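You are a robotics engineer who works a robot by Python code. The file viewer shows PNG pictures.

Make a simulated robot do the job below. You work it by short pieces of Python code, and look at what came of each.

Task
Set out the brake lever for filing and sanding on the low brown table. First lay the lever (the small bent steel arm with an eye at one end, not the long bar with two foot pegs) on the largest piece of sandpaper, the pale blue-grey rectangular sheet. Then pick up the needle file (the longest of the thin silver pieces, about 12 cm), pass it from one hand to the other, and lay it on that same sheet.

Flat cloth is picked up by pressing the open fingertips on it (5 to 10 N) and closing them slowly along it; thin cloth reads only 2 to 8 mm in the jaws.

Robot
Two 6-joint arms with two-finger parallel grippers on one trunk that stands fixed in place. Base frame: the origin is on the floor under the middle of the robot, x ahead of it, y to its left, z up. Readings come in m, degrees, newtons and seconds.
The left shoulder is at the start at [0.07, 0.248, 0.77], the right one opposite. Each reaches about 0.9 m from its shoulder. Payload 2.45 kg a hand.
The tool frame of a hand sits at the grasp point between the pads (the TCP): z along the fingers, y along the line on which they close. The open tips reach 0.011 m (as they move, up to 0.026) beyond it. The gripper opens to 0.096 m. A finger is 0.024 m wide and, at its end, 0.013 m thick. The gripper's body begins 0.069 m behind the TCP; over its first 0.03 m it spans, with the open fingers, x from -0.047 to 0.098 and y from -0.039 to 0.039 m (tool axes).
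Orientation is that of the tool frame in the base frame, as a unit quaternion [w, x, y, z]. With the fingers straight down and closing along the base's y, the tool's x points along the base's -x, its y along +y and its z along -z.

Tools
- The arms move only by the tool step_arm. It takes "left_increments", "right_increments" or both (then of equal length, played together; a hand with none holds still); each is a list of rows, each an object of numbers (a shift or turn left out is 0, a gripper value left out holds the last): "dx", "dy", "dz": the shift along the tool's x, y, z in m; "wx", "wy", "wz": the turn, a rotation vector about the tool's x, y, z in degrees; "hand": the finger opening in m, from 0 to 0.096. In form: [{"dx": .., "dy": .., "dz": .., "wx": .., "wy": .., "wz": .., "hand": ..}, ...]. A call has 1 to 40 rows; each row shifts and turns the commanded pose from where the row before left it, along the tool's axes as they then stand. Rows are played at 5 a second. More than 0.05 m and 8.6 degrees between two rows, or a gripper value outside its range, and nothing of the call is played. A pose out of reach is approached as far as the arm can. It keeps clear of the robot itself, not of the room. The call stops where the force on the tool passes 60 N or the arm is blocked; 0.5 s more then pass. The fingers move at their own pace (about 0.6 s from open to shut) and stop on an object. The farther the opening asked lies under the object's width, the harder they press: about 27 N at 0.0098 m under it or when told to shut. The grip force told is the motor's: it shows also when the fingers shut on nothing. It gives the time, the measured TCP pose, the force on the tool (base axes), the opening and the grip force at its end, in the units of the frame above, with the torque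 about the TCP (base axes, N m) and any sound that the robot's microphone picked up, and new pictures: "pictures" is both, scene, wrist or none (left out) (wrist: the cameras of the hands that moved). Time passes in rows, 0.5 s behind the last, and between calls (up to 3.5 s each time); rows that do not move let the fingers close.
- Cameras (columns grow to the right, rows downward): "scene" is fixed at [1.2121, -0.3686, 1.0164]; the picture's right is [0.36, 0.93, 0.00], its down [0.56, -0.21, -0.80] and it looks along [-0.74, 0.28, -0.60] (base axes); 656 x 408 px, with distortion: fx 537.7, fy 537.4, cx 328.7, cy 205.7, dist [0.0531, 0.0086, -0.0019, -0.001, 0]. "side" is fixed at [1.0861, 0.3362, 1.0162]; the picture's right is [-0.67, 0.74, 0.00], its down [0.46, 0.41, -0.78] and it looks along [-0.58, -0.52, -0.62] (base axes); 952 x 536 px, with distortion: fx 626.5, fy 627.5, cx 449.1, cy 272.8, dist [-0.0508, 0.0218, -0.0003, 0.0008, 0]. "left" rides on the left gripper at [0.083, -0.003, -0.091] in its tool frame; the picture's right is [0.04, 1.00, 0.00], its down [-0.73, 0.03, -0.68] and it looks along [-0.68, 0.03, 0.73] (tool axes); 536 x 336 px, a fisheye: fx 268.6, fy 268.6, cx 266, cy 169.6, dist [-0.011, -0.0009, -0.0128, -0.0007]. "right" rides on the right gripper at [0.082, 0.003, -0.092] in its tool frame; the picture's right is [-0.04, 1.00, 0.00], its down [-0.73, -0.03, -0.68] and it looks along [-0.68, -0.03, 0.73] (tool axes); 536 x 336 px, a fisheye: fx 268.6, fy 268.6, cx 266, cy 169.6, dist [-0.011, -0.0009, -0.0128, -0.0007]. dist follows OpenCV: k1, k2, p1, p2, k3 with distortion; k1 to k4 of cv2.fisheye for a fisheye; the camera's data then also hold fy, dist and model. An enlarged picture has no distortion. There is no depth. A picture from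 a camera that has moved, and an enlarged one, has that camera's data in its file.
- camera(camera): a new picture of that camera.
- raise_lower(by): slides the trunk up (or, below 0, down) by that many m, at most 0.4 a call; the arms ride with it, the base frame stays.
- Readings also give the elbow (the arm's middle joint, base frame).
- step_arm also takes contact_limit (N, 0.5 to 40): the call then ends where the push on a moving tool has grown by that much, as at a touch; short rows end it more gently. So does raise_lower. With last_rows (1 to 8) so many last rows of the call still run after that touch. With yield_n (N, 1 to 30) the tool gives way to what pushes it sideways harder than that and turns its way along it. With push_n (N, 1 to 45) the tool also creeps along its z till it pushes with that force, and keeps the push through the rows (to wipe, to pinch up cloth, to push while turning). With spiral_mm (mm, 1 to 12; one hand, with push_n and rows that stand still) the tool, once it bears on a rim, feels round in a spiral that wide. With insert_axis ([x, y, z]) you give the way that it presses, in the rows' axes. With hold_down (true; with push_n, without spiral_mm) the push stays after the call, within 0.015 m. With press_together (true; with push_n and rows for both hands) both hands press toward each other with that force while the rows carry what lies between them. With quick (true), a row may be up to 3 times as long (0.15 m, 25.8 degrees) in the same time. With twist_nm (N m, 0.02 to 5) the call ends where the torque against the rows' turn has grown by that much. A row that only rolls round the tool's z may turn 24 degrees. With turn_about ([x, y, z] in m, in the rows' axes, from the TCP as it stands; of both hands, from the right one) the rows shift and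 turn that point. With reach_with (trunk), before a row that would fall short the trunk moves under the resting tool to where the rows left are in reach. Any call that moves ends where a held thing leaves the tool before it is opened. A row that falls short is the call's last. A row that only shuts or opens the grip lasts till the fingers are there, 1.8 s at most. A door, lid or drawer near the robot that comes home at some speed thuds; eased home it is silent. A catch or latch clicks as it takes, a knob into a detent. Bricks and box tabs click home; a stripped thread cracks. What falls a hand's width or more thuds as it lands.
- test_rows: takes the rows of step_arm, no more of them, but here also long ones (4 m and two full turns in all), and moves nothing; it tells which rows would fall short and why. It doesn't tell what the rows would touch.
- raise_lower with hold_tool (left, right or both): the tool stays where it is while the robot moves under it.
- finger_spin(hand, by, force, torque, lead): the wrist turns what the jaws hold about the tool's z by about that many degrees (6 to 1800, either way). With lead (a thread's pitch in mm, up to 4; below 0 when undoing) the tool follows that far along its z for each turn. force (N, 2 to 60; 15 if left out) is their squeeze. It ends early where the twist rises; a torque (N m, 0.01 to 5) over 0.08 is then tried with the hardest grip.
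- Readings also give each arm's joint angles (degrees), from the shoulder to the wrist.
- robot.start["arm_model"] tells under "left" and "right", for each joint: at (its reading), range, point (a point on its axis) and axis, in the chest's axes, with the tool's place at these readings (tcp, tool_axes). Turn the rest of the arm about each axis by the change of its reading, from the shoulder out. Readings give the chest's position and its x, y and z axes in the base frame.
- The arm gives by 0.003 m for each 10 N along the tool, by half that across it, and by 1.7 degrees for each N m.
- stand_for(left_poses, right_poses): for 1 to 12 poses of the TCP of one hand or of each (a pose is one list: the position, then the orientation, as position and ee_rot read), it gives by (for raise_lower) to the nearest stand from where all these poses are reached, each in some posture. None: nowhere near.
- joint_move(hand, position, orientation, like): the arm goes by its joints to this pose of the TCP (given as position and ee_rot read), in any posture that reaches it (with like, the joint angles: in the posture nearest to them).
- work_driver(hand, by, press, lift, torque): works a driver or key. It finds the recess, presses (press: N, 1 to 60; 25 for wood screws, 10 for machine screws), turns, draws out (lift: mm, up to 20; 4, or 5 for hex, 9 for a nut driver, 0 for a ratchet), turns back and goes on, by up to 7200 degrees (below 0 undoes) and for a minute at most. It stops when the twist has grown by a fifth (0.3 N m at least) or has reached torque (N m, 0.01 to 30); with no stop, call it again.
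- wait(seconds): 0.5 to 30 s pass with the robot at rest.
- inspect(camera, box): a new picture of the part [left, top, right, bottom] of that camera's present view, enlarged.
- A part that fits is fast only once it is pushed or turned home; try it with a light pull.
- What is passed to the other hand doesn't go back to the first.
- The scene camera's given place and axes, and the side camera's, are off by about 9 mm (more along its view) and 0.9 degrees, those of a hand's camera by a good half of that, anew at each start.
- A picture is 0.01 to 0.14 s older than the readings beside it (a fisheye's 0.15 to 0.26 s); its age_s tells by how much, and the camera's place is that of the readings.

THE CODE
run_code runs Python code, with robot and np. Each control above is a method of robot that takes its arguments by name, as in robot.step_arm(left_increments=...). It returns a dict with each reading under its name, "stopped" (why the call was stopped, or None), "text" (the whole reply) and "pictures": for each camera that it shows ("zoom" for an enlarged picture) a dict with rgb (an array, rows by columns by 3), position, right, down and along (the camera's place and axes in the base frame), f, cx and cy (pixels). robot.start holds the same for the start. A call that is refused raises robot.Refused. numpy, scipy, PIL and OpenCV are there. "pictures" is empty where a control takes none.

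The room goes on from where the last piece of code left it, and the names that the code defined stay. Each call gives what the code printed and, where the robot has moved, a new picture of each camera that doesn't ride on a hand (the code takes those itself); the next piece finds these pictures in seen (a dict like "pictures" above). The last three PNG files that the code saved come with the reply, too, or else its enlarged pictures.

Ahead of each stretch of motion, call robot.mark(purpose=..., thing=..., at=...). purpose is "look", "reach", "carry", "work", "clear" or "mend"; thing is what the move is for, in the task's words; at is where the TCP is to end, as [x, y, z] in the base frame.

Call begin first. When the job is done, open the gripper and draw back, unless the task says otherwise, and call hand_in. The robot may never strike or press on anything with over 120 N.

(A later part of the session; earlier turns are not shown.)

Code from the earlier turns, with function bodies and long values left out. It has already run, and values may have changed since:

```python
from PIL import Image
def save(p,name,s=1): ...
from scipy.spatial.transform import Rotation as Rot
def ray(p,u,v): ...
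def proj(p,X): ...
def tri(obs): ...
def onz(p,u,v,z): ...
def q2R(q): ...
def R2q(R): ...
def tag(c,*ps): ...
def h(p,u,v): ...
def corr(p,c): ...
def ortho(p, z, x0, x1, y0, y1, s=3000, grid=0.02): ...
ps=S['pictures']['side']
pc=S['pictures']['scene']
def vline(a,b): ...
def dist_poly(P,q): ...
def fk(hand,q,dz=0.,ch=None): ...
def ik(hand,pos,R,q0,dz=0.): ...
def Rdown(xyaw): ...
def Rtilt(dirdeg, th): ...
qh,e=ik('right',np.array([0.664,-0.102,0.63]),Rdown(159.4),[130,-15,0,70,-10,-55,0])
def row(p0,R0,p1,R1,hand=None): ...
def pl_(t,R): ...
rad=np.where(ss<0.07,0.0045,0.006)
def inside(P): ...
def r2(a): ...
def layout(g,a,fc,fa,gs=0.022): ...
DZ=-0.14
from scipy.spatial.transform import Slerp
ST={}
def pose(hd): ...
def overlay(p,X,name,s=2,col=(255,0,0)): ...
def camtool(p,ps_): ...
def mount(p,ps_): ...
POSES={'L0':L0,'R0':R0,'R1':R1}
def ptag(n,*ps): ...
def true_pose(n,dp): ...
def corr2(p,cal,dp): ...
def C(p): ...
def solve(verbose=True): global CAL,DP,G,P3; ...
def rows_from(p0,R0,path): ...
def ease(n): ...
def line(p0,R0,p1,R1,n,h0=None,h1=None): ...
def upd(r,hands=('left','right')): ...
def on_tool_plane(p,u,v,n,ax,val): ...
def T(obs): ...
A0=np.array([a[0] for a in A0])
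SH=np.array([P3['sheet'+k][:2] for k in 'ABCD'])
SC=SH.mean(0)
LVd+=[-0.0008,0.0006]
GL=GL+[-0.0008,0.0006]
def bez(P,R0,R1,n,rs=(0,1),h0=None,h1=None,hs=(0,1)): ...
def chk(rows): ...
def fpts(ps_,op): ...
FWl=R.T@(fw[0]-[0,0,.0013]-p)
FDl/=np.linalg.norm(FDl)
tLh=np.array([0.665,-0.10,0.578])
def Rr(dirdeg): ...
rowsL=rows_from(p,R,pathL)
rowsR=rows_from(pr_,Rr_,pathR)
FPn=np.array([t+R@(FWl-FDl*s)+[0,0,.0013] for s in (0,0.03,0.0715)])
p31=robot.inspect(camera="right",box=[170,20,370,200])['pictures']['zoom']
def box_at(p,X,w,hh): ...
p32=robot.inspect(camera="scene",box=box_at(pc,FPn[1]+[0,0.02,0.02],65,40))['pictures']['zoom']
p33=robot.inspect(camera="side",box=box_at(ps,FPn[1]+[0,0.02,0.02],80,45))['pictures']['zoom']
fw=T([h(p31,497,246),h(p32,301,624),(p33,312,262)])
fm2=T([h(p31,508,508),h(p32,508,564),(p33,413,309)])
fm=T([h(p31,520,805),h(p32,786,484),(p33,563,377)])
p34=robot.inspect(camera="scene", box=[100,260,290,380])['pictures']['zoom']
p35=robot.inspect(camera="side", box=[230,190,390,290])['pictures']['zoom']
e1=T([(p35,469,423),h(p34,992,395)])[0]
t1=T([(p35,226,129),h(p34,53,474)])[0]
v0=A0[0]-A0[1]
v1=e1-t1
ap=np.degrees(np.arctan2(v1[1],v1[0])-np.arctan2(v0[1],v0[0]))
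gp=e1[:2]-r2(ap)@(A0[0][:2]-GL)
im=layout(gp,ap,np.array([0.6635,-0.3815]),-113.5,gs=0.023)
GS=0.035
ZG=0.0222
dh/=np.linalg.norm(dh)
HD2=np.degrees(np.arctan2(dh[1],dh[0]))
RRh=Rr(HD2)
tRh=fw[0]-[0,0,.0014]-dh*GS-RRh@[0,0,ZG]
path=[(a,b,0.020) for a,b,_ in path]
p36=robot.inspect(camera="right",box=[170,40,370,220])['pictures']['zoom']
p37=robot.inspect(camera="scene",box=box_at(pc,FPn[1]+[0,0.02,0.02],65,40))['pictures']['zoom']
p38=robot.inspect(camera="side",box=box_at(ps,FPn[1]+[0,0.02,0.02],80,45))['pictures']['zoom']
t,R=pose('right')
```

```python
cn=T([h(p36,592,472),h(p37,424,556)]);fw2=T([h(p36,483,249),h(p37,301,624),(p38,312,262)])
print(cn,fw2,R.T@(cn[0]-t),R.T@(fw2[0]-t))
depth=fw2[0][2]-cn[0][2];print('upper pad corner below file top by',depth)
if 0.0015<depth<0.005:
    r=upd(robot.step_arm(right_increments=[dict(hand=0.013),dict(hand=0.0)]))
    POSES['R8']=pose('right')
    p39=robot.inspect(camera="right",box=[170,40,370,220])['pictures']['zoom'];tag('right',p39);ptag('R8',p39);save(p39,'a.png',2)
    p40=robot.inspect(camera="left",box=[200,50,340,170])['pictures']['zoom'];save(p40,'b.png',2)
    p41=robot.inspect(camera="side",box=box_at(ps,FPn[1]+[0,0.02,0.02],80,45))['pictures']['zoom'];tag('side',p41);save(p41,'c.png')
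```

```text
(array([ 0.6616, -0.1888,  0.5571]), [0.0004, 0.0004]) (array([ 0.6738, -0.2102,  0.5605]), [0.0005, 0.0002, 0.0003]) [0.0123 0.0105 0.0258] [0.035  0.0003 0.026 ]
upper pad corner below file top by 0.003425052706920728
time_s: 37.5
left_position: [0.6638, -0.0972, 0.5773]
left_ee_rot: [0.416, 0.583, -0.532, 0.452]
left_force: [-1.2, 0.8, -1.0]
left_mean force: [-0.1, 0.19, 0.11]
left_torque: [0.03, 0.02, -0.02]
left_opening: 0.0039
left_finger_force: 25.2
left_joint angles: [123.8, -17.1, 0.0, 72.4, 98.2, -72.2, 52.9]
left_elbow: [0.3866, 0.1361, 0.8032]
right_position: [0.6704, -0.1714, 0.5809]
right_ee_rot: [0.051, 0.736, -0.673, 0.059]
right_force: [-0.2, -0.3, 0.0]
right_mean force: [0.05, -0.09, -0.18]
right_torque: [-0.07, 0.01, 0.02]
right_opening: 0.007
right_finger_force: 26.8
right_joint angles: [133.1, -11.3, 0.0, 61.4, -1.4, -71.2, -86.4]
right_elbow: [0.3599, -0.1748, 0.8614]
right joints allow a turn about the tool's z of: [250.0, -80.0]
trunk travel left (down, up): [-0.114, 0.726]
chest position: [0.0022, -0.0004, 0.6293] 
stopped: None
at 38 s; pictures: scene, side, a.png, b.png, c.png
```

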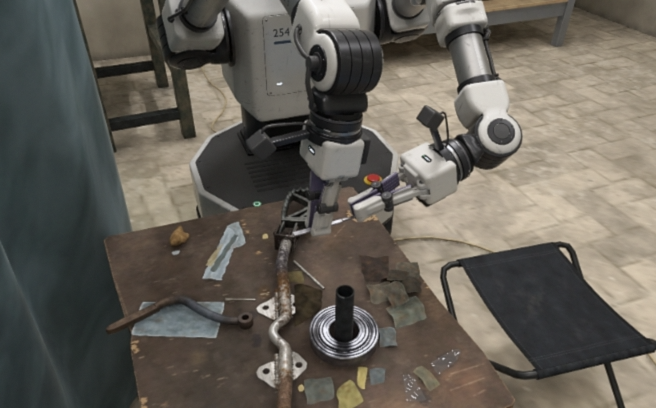

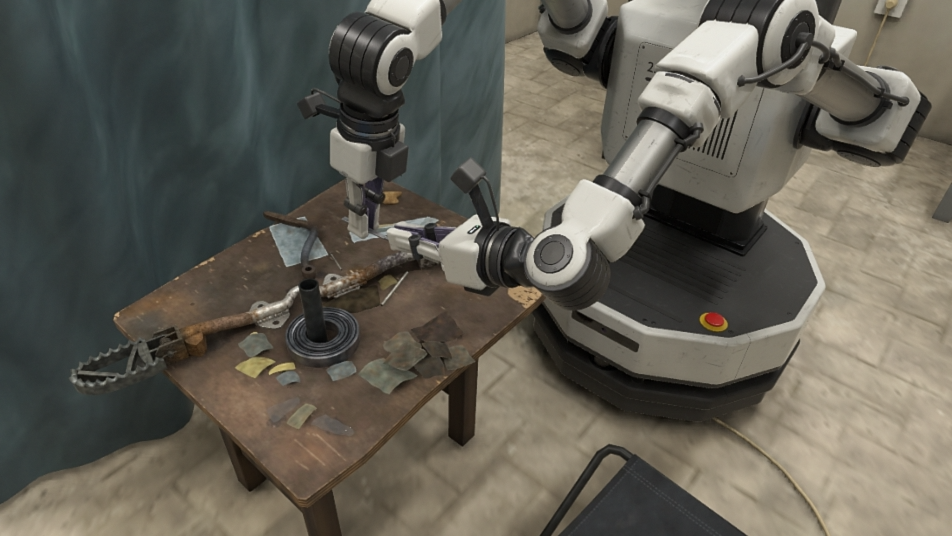

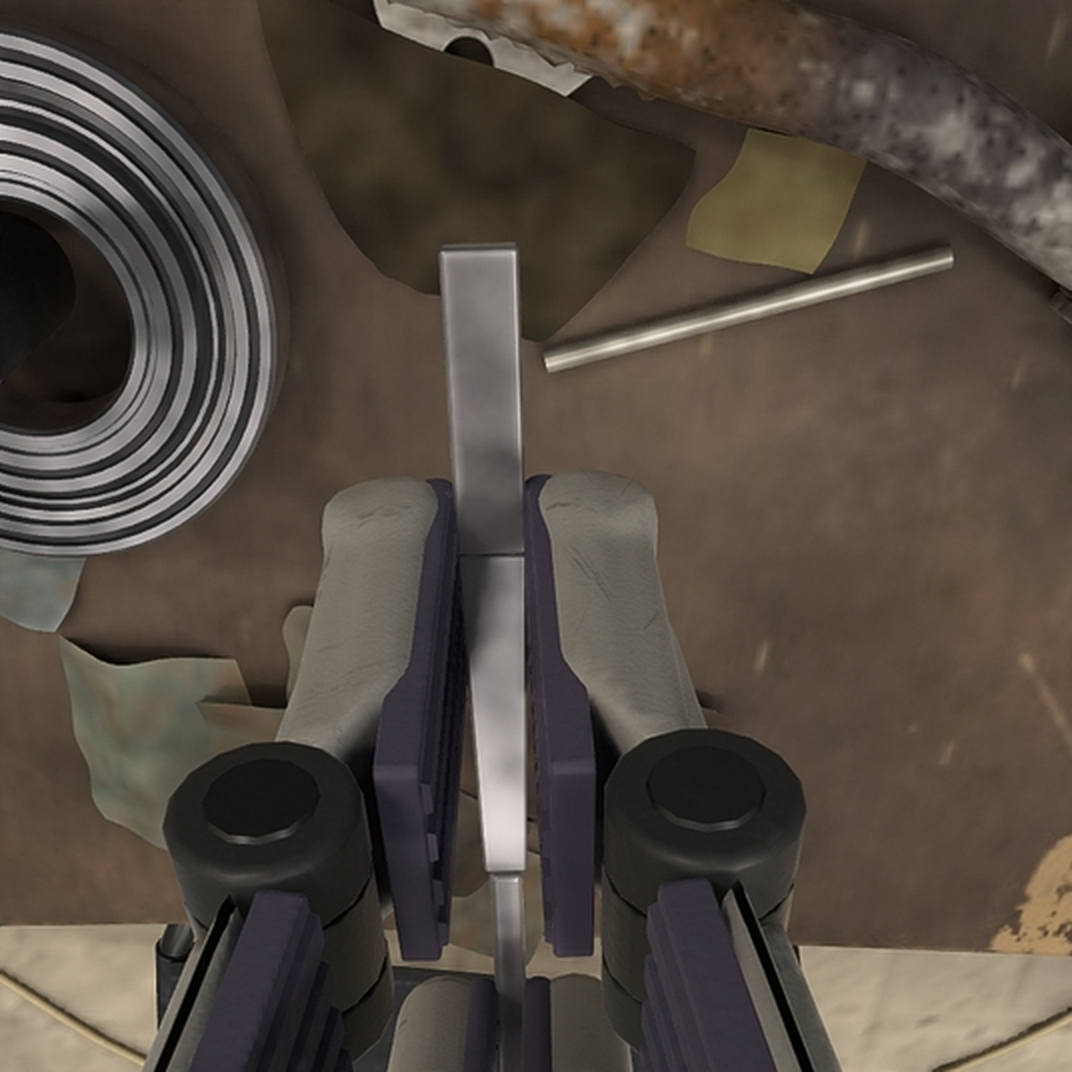

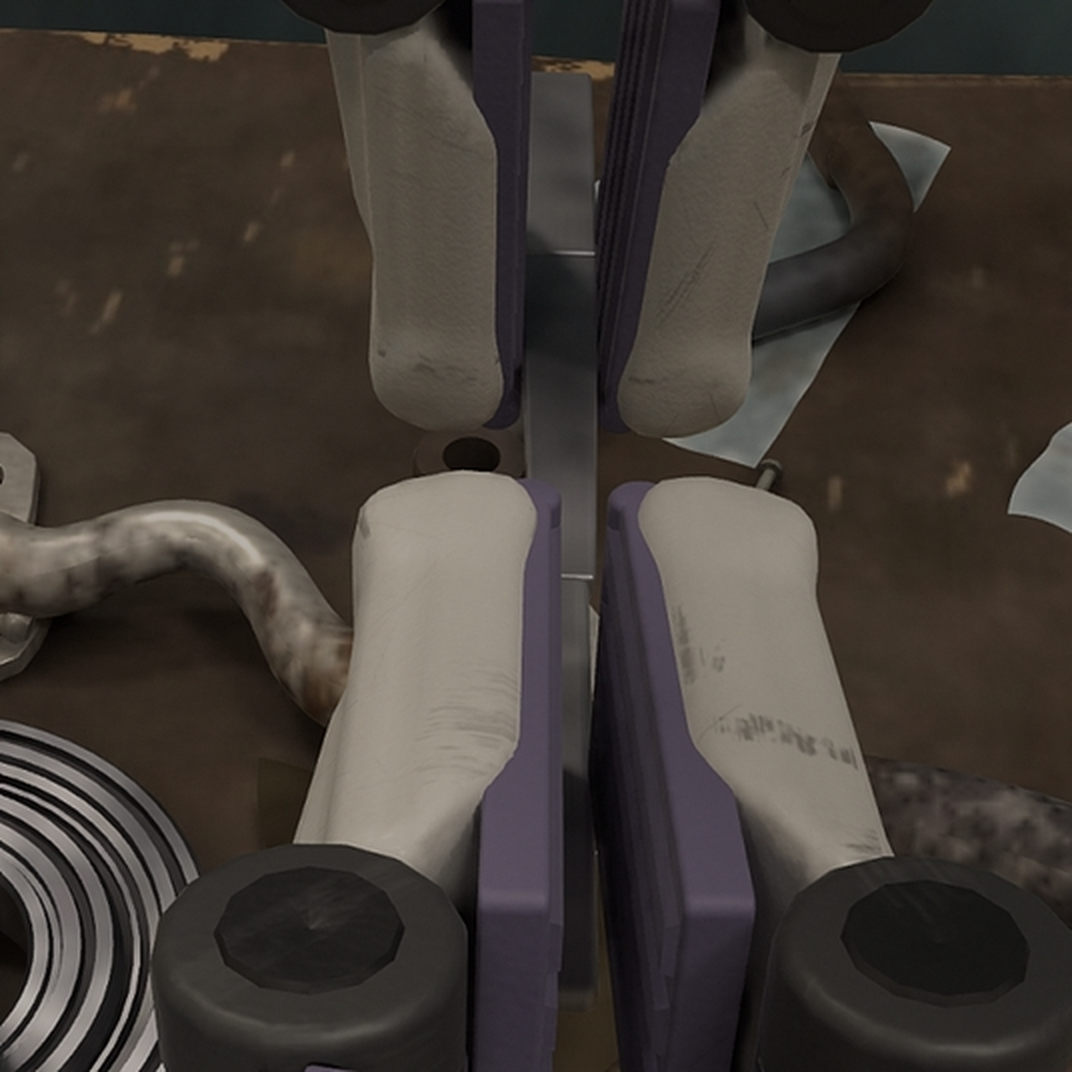

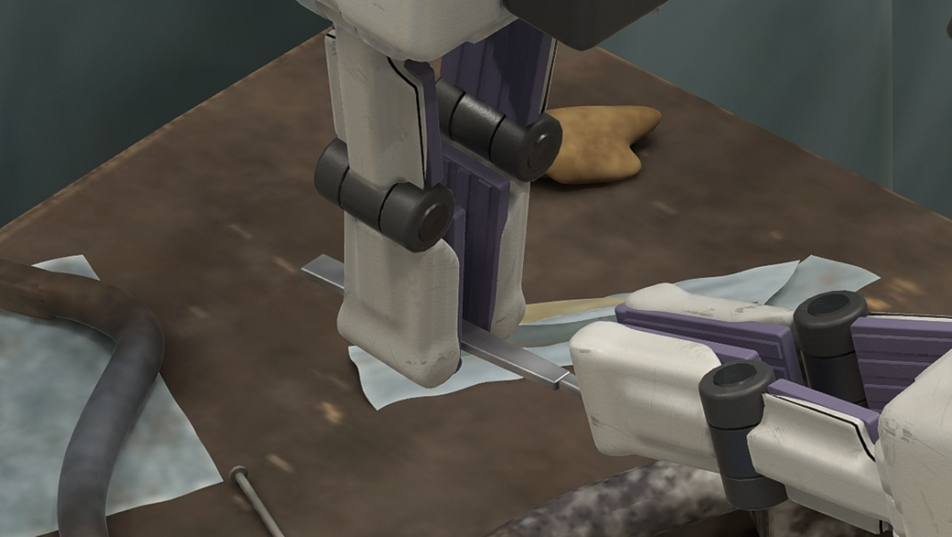

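```python
p,R=pose('left');back=p-dh*0.11+[0,0,0.01]
robot.mark(purpose="clear",thing="needle file",at=[float(v) for v in back])
rows=[dict(hand=0.022)]+rows_from(p,R,line(p,R,back,R,6,0.03,0.06))
r=upd(robot.step_arm(left_increments=rows))
POSES['R9']=pose('right')
p42=robot.inspect(camera="right",box=[170,50,370,240])['pictures']['zoom'];tag('right',p42);ptag('R9',p42);save(p42,'a.png',2)
p43=robot.inspect(camera="scene",box=box_at(pc,FPn[1]+[0,0.02,0.02],65,40))['pictures']['zoom'];tag('scene',p43);save(p43,'b.png',2)
p44=robot.inspect(camera="side",box=box_at(ps,FPn[1]+[0,0.02,0.02],80,45))['pictures']['zoom'];tag('side',p44);save(p44,'c.png')
```

```text
time_s: 40.5
left_position: [0.6554, 0.0097, 0.5874]
left_ee_rot: [0.416, 0.581, -0.53, 0.456]
left_force: [0.4, 0.0, -0.3]
left_torque: [-0.02, 0.01, 0.03]
left_opening: 0.0599
left_finger_force: 0.1
left_joint angles: [127.2, -4.9, 0.0, 80.5, 88.2, -76.0, 47.9]
left_elbow: [0.3873, 0.213, 0.8291]
right_position: [0.6702, -0.1717, 0.5803]
right_ee_rot: [0.051, 0.736, -0.673, 0.059]
right_force: [0.4, -1.3, 0.4]
right_torque: [-0.03, -0.05, -0.02]
right_opening: 0.007
right_finger_force: 27.1
right_joint angles: [133.1, -11.3, 0.0, 61.3, -1.3, -71.2, -86.4]
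right_elbow: [0.3599, -0.1748, 0.8614]
left joints allow a turn about the tool's z of: [220.0, -120.0]
trunk travel left (down, up): [-0.114, 0.726]
chest position: [0.0029, 0.0001, 0.63] 
stopped: None
at 40 s; pictures: scene, side, a.png, b.png, c.png
```

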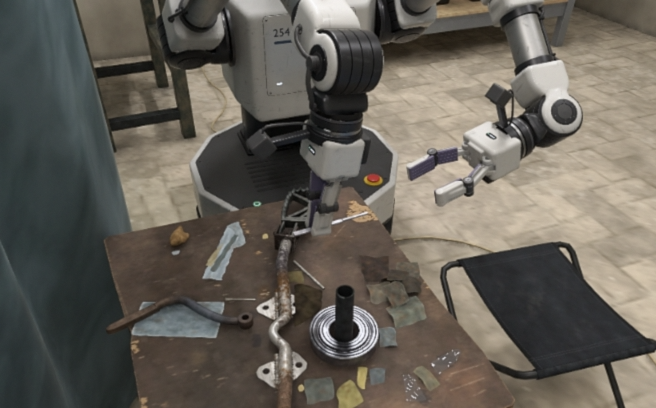

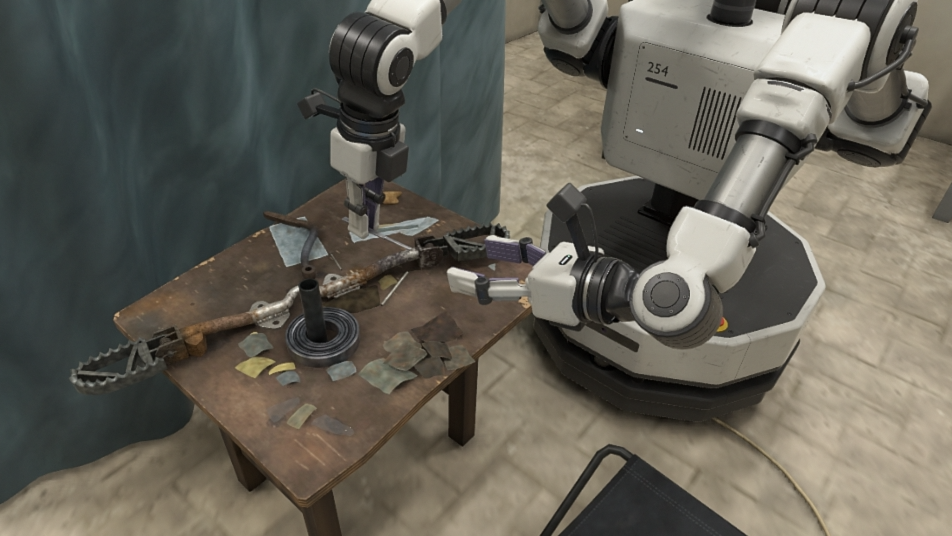

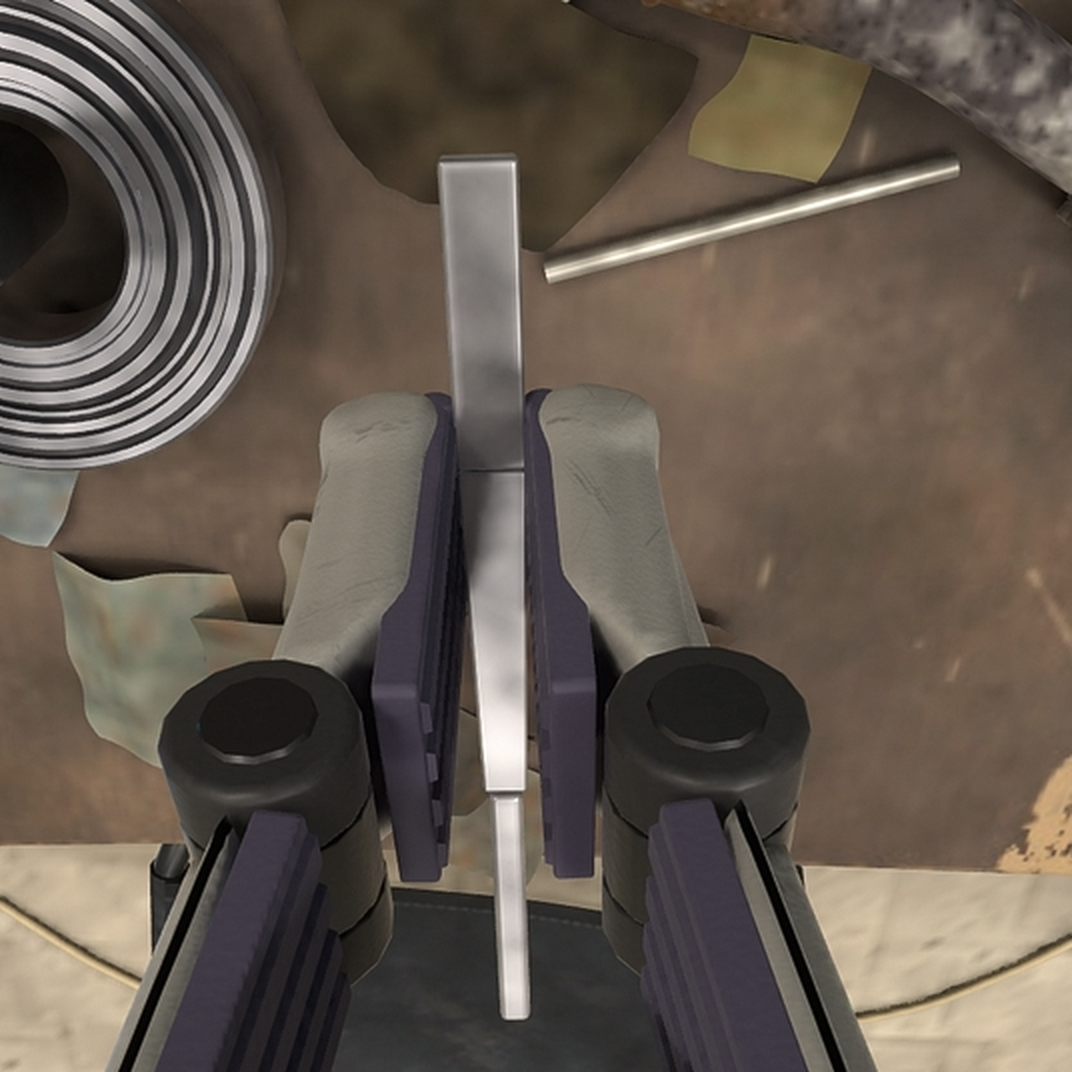

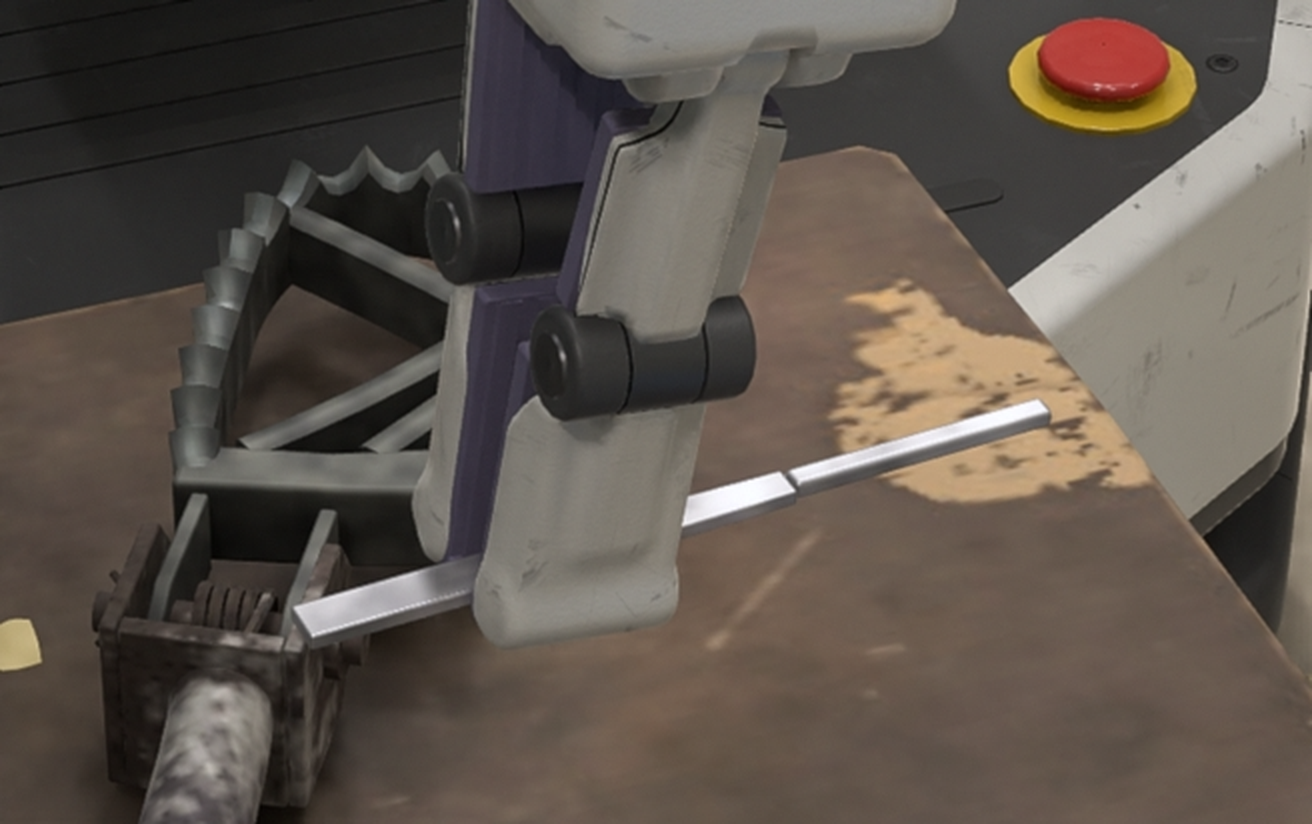

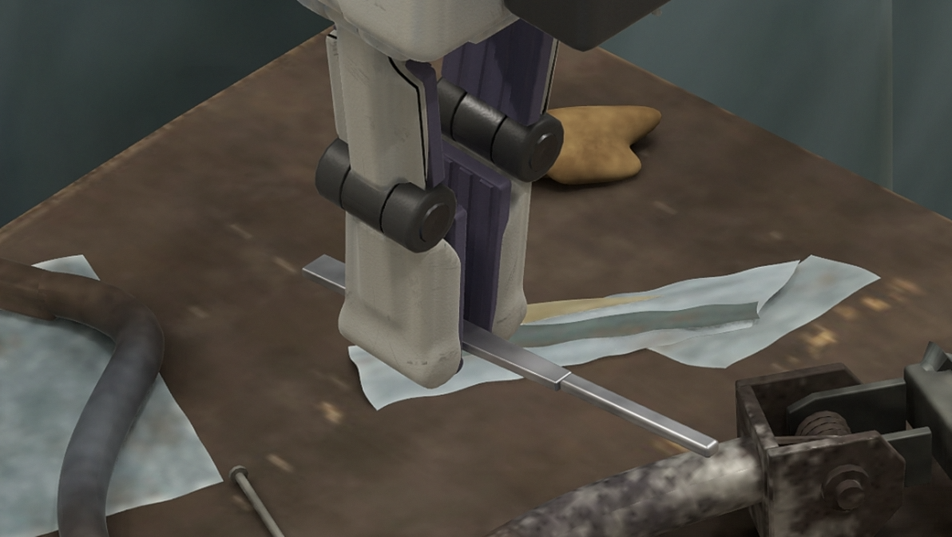

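```python
fw=T([h(p42,478,160),h(p43,303,623),(p44,314,262)]);fe=T([h(p42,515,1019),h(p43,1044,407),(p44,714,445)]);print(fw,fe)
t,R=pose('right');FWr=R.T@(fw[0]-t);FEr=R.T@(fe[0]-t);print(FWr,FEr)
FCr=(FWr+FEr)/2;FDr=(FWr-FEr)/np.linalg.norm(FWr-FEr);print(FDr,np.degrees(np.arctan2(FDr[2],FDr[0])))
FC=np.array([0.6640,-0.3825]);FA=-113.5
layout(gp,ap,FC,FA,gs=0.021)
TILT=np.degrees(np.arctan2(FDr[2],FDr[0]))+1.8
RFp=Rr(FA)
tFp=np.r_[FC,0]-RFp@FCr;tFp[2]=0.4302-(RFp@[-0.012,0,0.0253])[2]
print(tFp,tFp+RFp@FWr,tFp+RFp@FEr,'cam',tFp+RFp@[0.11,0,-0.1])
robot.mark(purpose="carry",thing="needle file",at=[float(v) for v in tFp])
path=bez([t,t+[-0.005,-0.12,0],tFp+[0,0,0.10],tFp+[0,0,0.016]],R,RFp,13,rs=(0,0.9))
rows=rows_from(t,R,path);chk(rows)
q=ST['right_joint angles']
for a,b,_ in path:
    q,e=ik('right',a,b,q,DZ);print(a+b@FEr,fk('right',q,DZ)[2][3])
tr=robot.test_rows(right_increments=rows)['text'];print(tr)
if tr.startswith('every row'):
    r=upd(robot.step_arm(right_increments=rows),['right'])
    POSES['R10']=pose('right');t,R=POSES['R10'];FPn=np.array([t+R@FWr,t+R@FEr])
    p45=robot.inspect(camera="right",box=[160,40,380,250])['pictures']['zoom'];tag('right',p45);ptag('R10',p45);overlay(p45,np.vstack([FPn]+[P3['sheet'+k] for k in 'ABCD']),'a.png')
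    p46=robot.inspect(camera="scene", box=[105,270,265,370])['pictures']['zoom'];tag('scene',p46);overlay(p46,FPn,'b.png')
    p47=robot.inspect(camera="side", box=[220,190,380,290])['pictures']['zoom'];tag('side',p47);overlay(p47,FPn,'c.png',1)
```

```text
(array([ 0.6737, -0.21  ,  0.5605]), [0.0002, 0.0001, 0.0002]) (array([ 0.6643, -0.0992,  0.5612]), [0.0001, 0.0002, 0.0001])
[0.0349 0.0001 0.0255] [-0.0748 -0.0005  0.0076]
[0.9869 0.0053 0.1613] 9.284729089863948
frac 0.64 com [0.0275] bb [0.019] file in 0.0011 [0.0106] gap 0.0047 finger 0.0075 tip [ 0.6389 -0.4673] eye [ 0.688  -0.2894]
[ 0.6573 -0.3974  0.4573] [ 0.6416 -0.4334  0.439 ] [ 0.6864 -0.3316  0.4355] cam [ 0.6219 -0.4788  0.5766]
13 rows; max 0.0282 3.25
[ 0.6653 -0.1096  0.561 ] [ 0.3638 -0.1814  0.8552]
[ 0.6669 -0.1254  0.5605] [ 0.3643 -0.1915  0.8572]
[ 0.6689 -0.1457  0.5594] [ 0.3651 -0.2046  0.8591]
[ 0.6712 -0.1696  0.5573] [ 0.3661 -0.2202  0.8601]
[ 0.6735 -0.196   0.5538] [ 0.3674 -0.2376  0.8599]
[ 0.676  -0.2238  0.5483] [ 0.369  -0.2561  0.8579]
[ 0.6783 -0.2517  0.5402] [ 0.3709 -0.2746  0.8539]
[ 0.6806 -0.2782  0.529 ] [ 0.3735 -0.2919  0.8477]
[ 0.6827 -0.301   0.514 ] [ 0.3768 -0.3067  0.8393]
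[ 0.6848 -0.318   0.496 ] [ 0.381  -0.3174  0.8296]
[ 0.6867 -0.3278  0.4775] [ 0.3857 -0.3235  0.8199]
[ 0.6865 -0.3311  0.462 ] [ 0.3892 -0.3261  0.8129]
[ 0.6864 -0.3316  0.4515] [ 0.3917 -0.3267  0.8081]
every row is in reach
time_s: 43.7
right_position: [0.6583, -0.3992, 0.4739]
right_ee_rot: [-0.082, -0.548, 0.831, -0.052]
right_force: [-0.2, -0.1, -0.5]
right_torque: [-0.03, -0.03, 0.01]
right_opening: 0.007
right_finger_force: 26.8
right_joint angles: [124.3, 12.3, 0.0, 64.6, -20.0, -63.2, -67.1]
right_elbow: [0.3905, -0.3269, 0.8124]
right joints allow a turn about the tool's z of: [240.0, -100.0]
trunk travel left (down, up): [-0.114, 0.726]
chest position: [0.0022, -0.0009, 0.6297] 
stopped: None
at 44 s; pictures: scene, side, a.png, b.png, c.png
```

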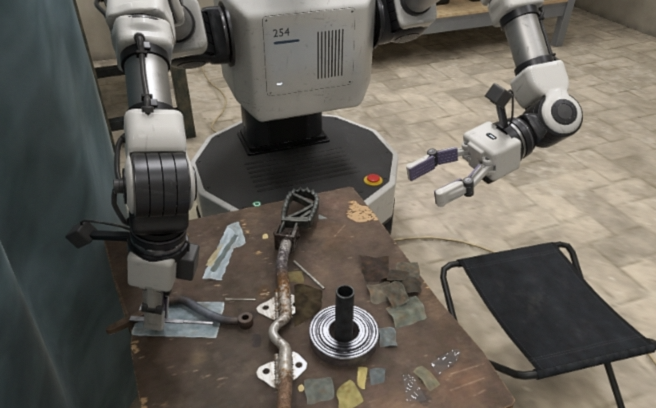

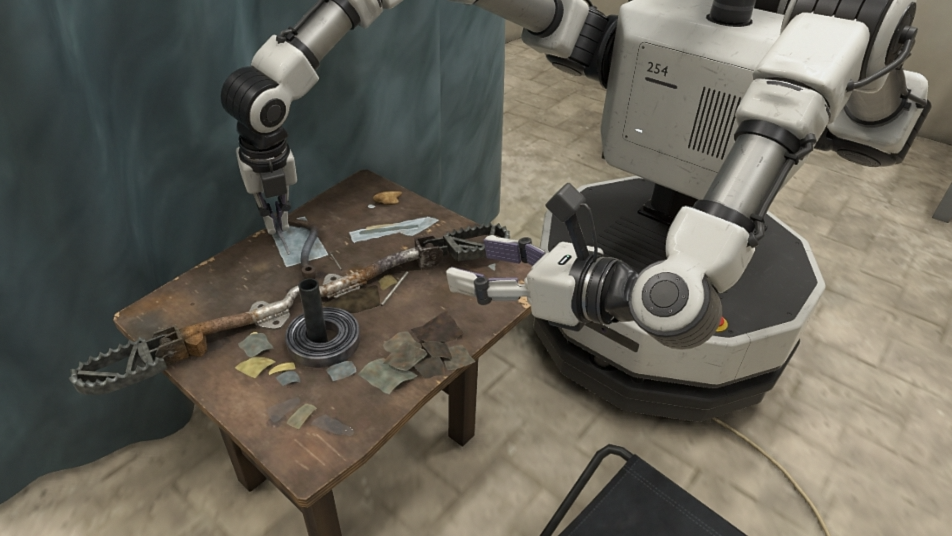

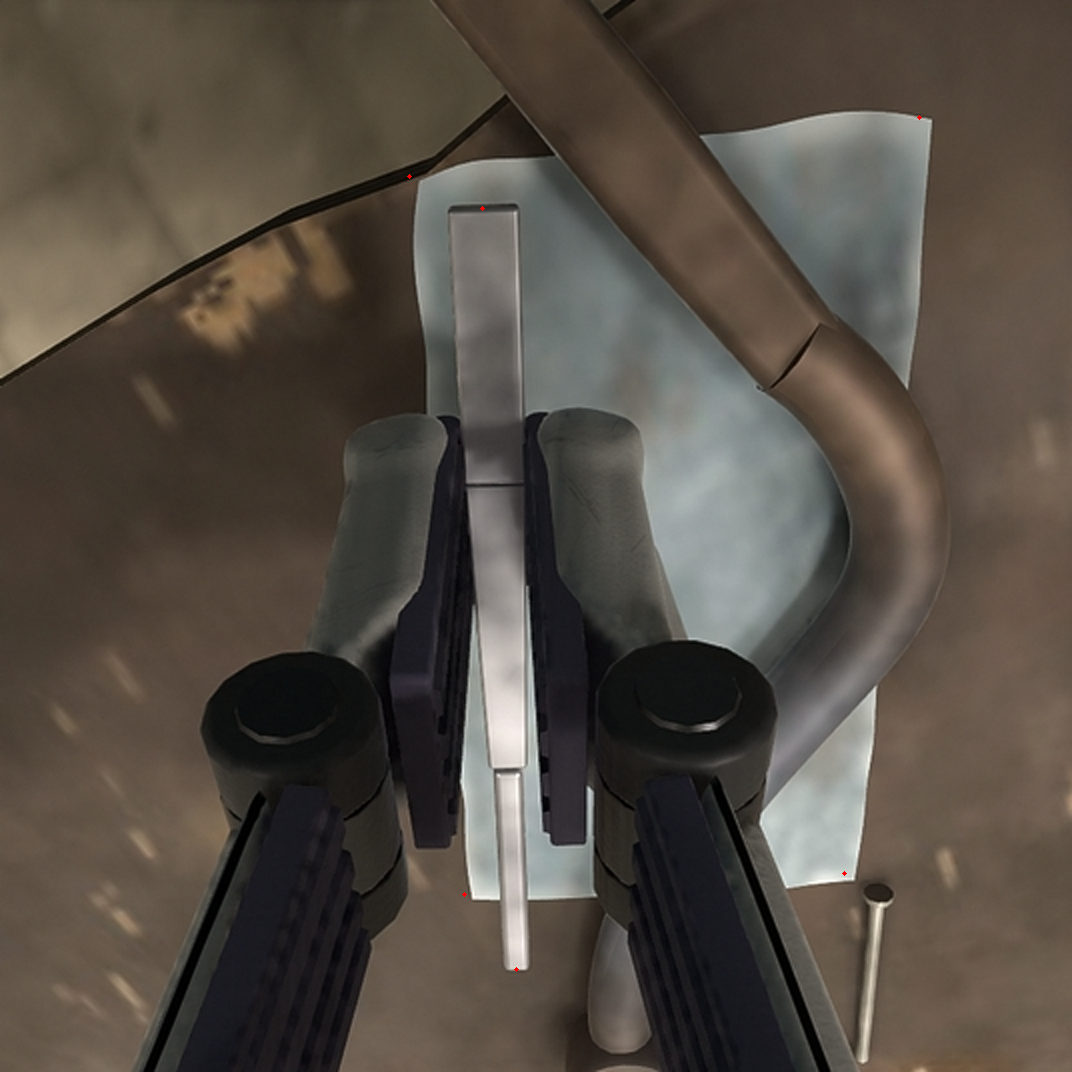

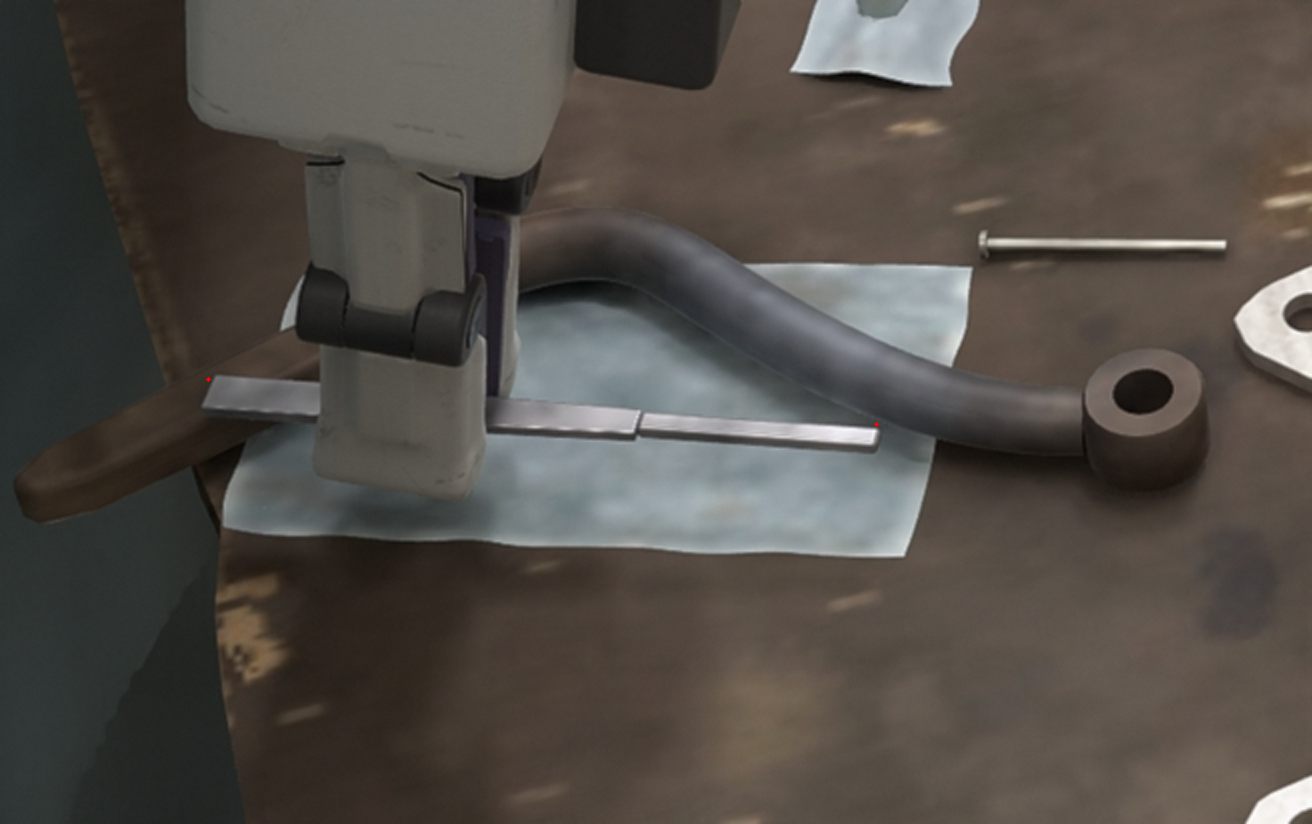

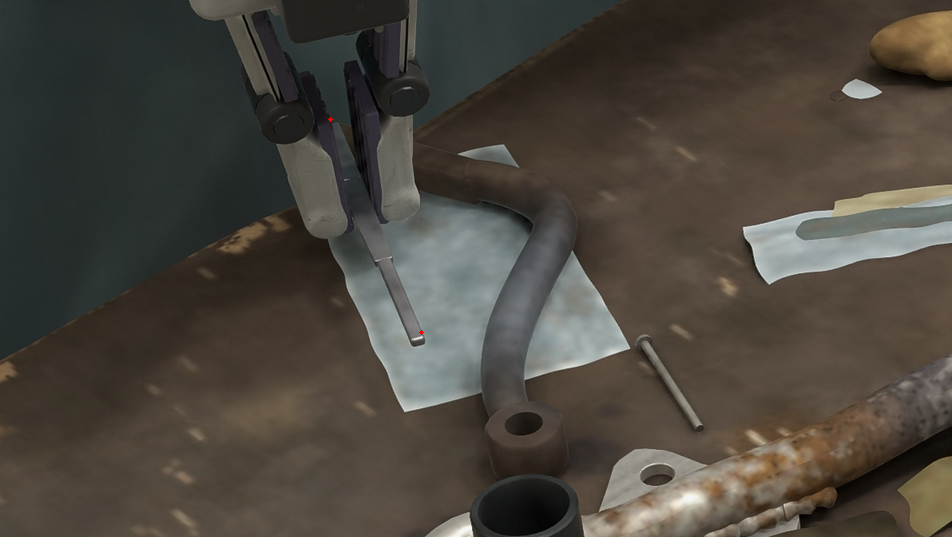

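```python
fe=T([h(p46,878,436),(p47,417,338)]);fm=T([h(p46,638,421),(p47,383,259)]);print(fe,fm,FPn)
off=fe[0]-FPn[1];print('offset',off)
FW_=FPn[0]+off;FE_=fe[0]
dd=(FW_-FE_)[:2];dd/=np.linalg.norm(dd);nn=np.array([dd[1],-dd[0]]);print(dd,nn)
def edge(P):
    m=[]
    for i in range(4):
        a,b=SH[i],SH[(i+1)%4];n=np.array([-(b-a)[1],(b-a)[0]]);n/=np.linalg.norm(n)
        if (SC-a)@n<0:n=-n
        m.append((P-a)@n)
    return np.array(m)
Lnow=(LVd-GL)@r2(ap).T+gp
lev_in=np.array([onz(C(p45),u/2,v/2,0.4365)+off for u,v in [(440,5),(510,100),(600,205),(700,320),(760,385)]])[:,:2]
for shf in (0,0.002,0.003,0.004):
    W=FW_[:2]+nn*shf-dd*0.0008;E=FE_[:2]+nn*shf-dd*0.0008
    fg=W-dd*0.021+nn*0.0205
    print(shf,edge(W),edge(E),'gapW',round(dist_poly(lev_in,W+nn*.0035),4),'gapE',((np.linalg.norm(Lnow-E,axis=1)-rad).min()-.002).round(4),'finger',round(dist_poly(lev_in,fg),4))
```

```text
(array([ 0.6887, -0.3333,  0.4509]), [0.0, 0.0]) (array([ 0.6727, -0.3699,  0.4517]), [0.0001, 0.0001]) [[ 0.6427 -0.4352  0.4556]
 [ 0.6871 -0.3332  0.452 ]]
offset [ 0.0016 -0.     -0.0011]
[-0.3989 -0.917 ] [-0.917   0.3989]
0 [0.0521 0.114  0.0078 0.0015] [0.0578 0.0029 0.0075 0.1124] gapW 0.0054 gapE 0.0128 finger 0.0069
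0.002 [0.0501 0.1139 0.0098 0.0017] [0.0558 0.0028 0.0095 0.1126] gapW 0.0039 gapE 0.0108 finger 0.0054
0.003 [0.0491 0.1139 0.0108 0.0017] [0.0548 0.0028 0.0105 0.1126] gapW 0.0031 gapE 0.0099 finger 0.0047
0.004 [0.0481 0.1139 0.0118 0.0018] [0.0538 0.0027 0.0115 0.1127] gapW 0.0024 gapE 0.0089 finger 0.004
at 44 s; pictures: none, as the robot has not moved
```

```python
t,R=pose('right');cl=np.array([-0.012,0,0.0253])
c0=t+R@cl
R1_=Rot.from_euler('z',1.0,degrees=True).as_matrix()@R@Rot.from_euler('y',-1.5,degrees=True).as_matrix()
sp=Slerp([0,1],Rot.from_matrix([R,R1_]));sh=np.r_[nn*0.0022-dd*0.0008,0]
path=[]
for f,d in [(0.5,0.005),(0.9,0.010),(1,0.013),(1,0.0145),(1,0.0155)]:
    Ri=sp(f).as_matrix();path.append((c0+sh*f-[0,0,d]-Ri@cl,Ri,None))
r=upd(robot.step_arm(right_increments=rows_from(t,R,path),contact_limit=2.5),['right'])
POSES['R11']=pose('right');t,R=POSES['R11'];FPn=np.array([t+R@FWr,t+R@FEr]);print(FPn,t+R@cl)
p48=robot.inspect(camera="right",box=[160,40,380,250])['pictures']['zoom'];tag('right',p48);ptag('R11',p48);save(p48,'a.png',2)
p49=robot.inspect(camera="scene", box=[105,270,265,370])['pictures']['zoom'];tag('scene',p49);save(p49,'b.png',2)
p50=robot.inspect(camera="side", box=[220,190,380,290])['pictures']['zoom'];tag('side',p50);save(p50,'c.png')
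```

```text
time_s: 44.9
right_position: [0.6567, -0.398, 0.4598]
right_ee_rot: [-0.07, -0.555, 0.828, -0.048]
right_force: [0.2, -0.4, 3.0]
right_torque: [0.0, 0.02, 0.02]
right_opening: 0.007
right_finger_force: 27.2
right_joint angles: [124.0, 12.8, 0.0, 66.6, -19.2, -59.9, -68.1]
right_elbow: [0.3917, -0.3295, 0.8095]
right joints allow a turn about the tool's z of: [240.0, -100.0]
trunk travel left (down, up): [-0.114, 0.726]
chest position: [0.0022, -0.0009, 0.6297] 
stopped: None
[[ 0.6419 -0.4338  0.4405]
 [ 0.6847 -0.3312  0.4397]] [ 0.6596 -0.391   0.4328]
at 45 s; pictures: scene, side, a.png, b.png, c.png
```

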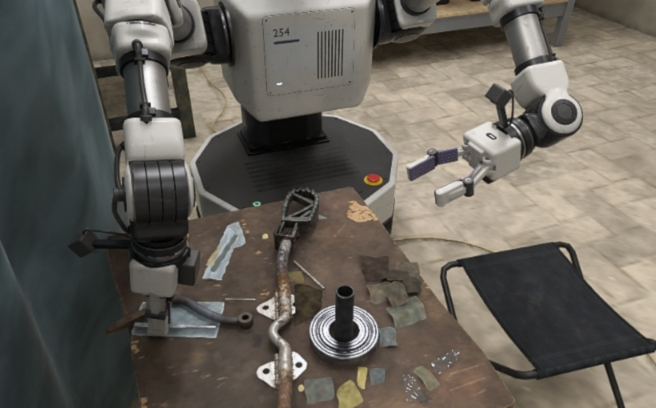

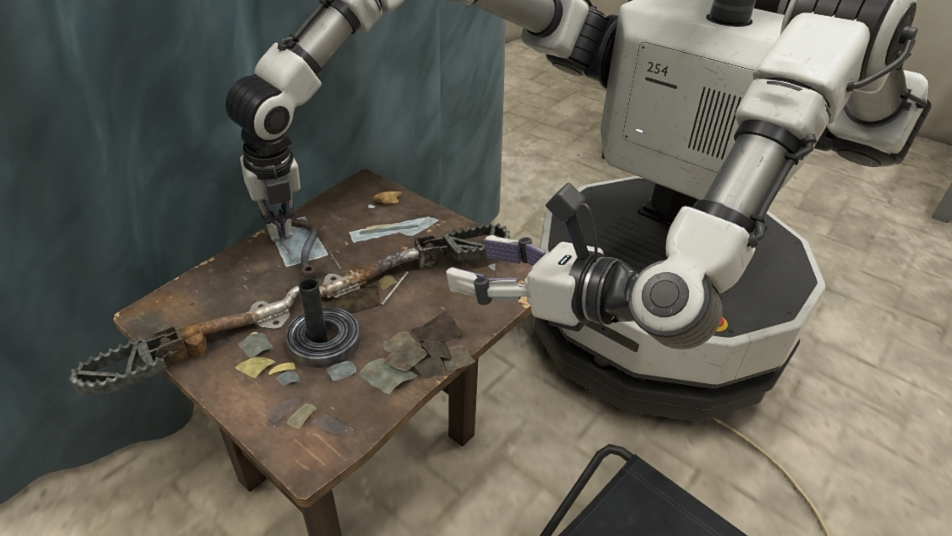

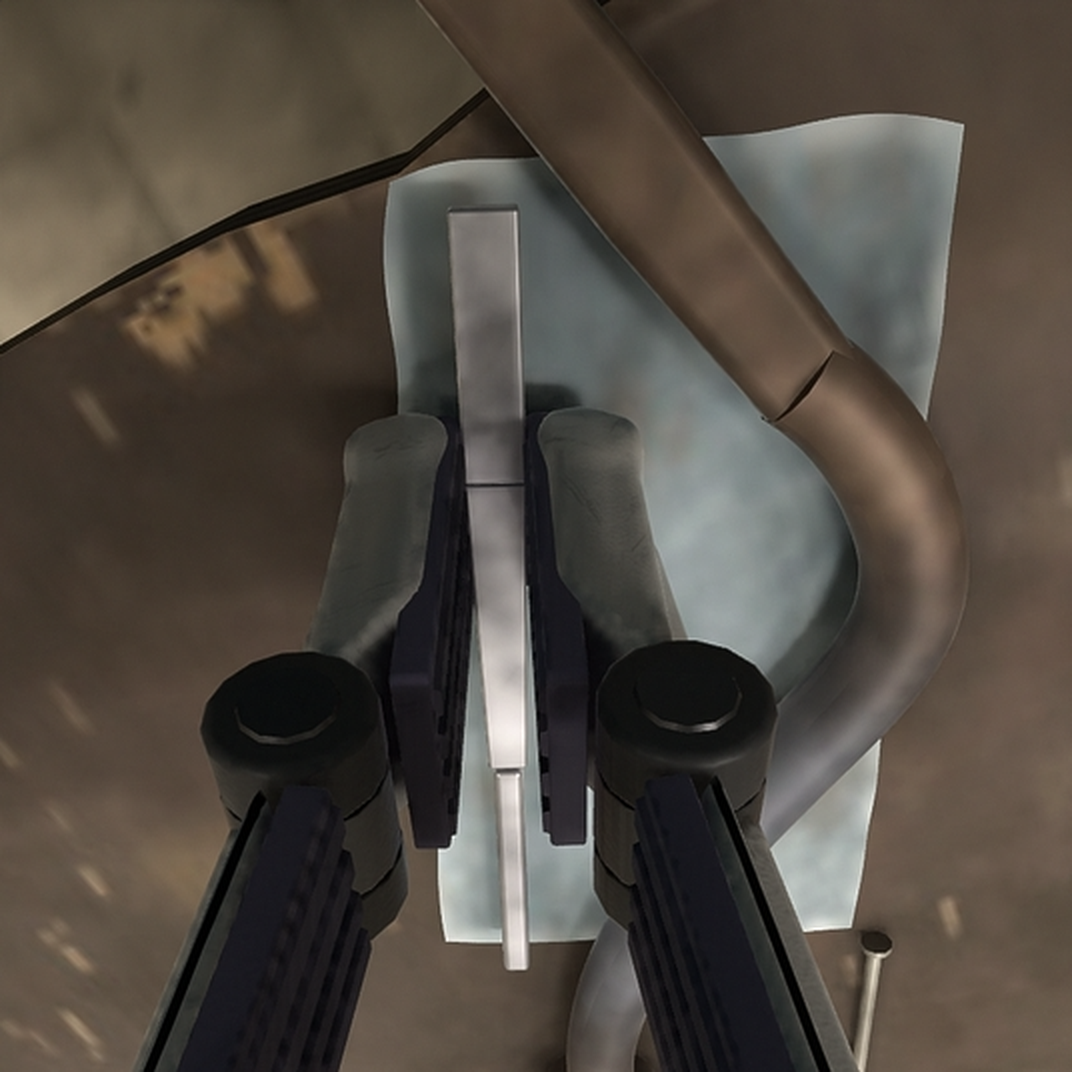

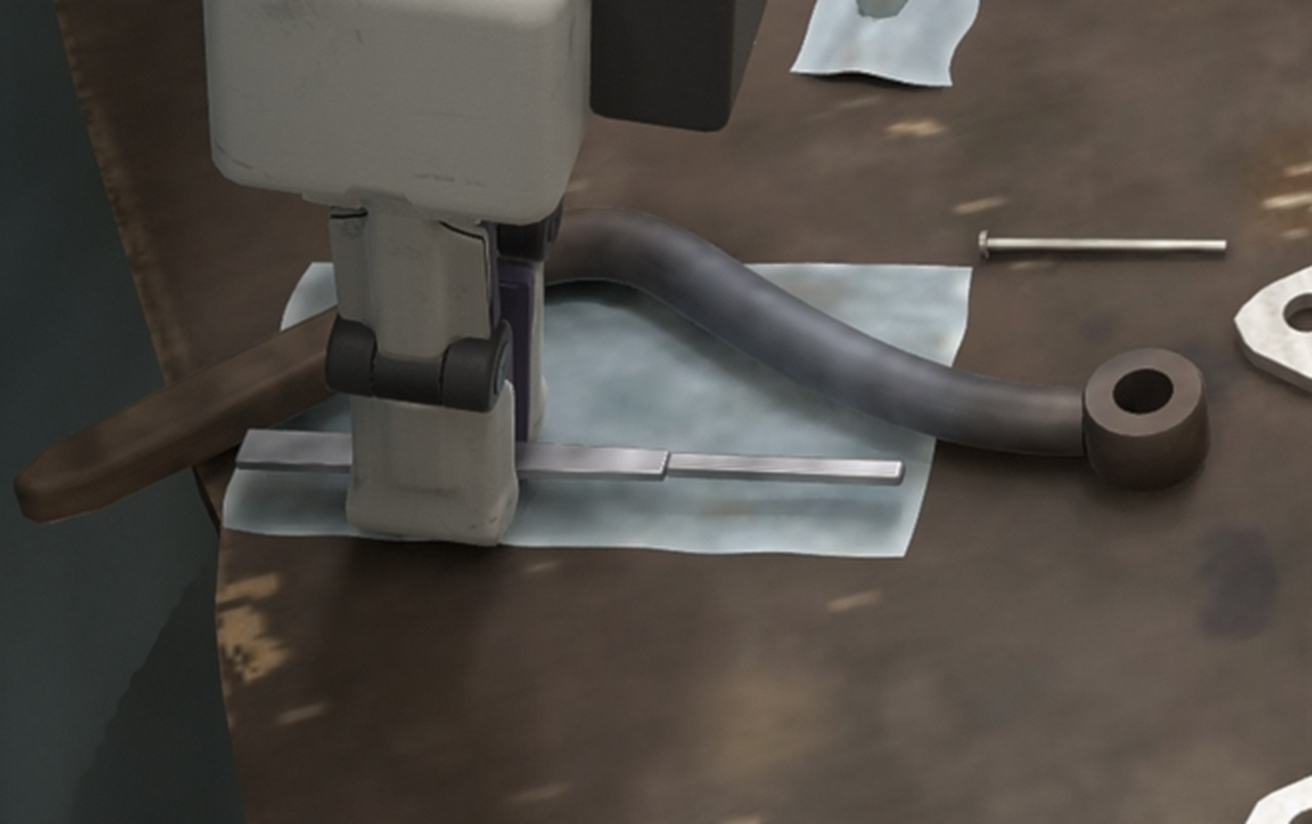

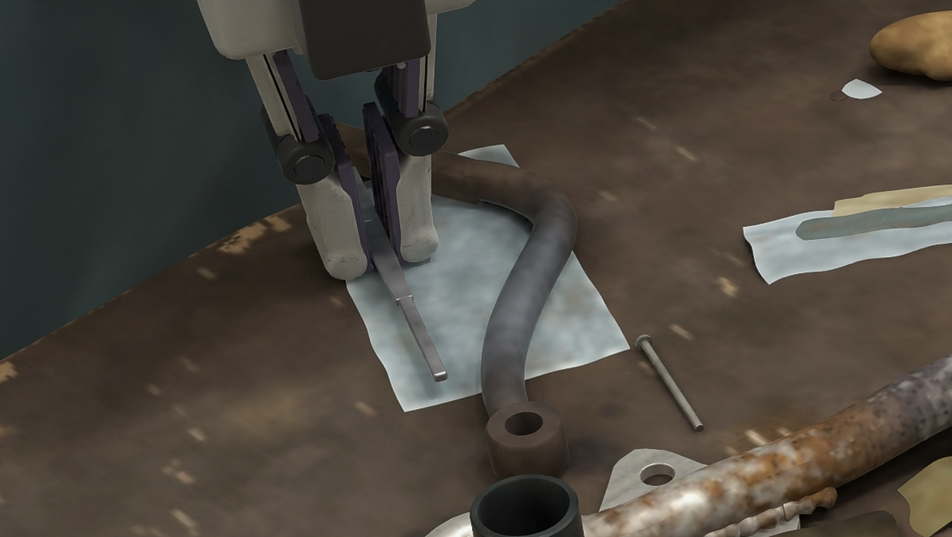

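```python
print(T([h(p49,902,469),(p50,440,374)]))
robot.mark(purpose="clear",thing="needle file",at=[0.63,-0.31,0.60])
t,R=pose('right')
r=upd(robot.step_arm(right_increments=rows_from(t,R,[(t+[0,0,0.0012],R,0.014),(t+[0,0,0.0012],R,0.014)])),['right'])
POSES['R12']=pose('right')
p51=robot.inspect(camera="right",box=[160,40,380,250])['pictures']['zoom'];tag('right',p51);ptag('R12',p51);save(p51,'a.png',2)
p53=robot.inspect(camera="side", box=[220,190,380,290])['pictures']['zoom'];tag('side',p53);save(p53,'c.png')
```

```text
(array([ 0.6856, -0.3301,  0.4383]), [0.0, 0.0])
time_s: 45.6
right_position: [0.6555, -0.3992, 0.4591]
right_ee_rot: [-0.069, -0.556, 0.827, -0.046]
right_force: [0.0, -0.6, 1.3]
right_torque: [-0.03, -0.02, 0.01]
right_opening: 0.0137
right_finger_force: 0.0
right_joint angles: [124.1, 12.9, 0.0, 66.7, -19.2, -60.0, -68.3]
right_elbow: [0.3893, -0.3318, 0.8107]
right joints allow a turn about the tool's z of: [240.0, -100.0]
trunk travel left (down, up): [-0.114, 0.726]
chest position: [0.0021, -0.0009, 0.6297] 
stopped: None
at 46 s; pictures: scene, side, a.png, c.png
```

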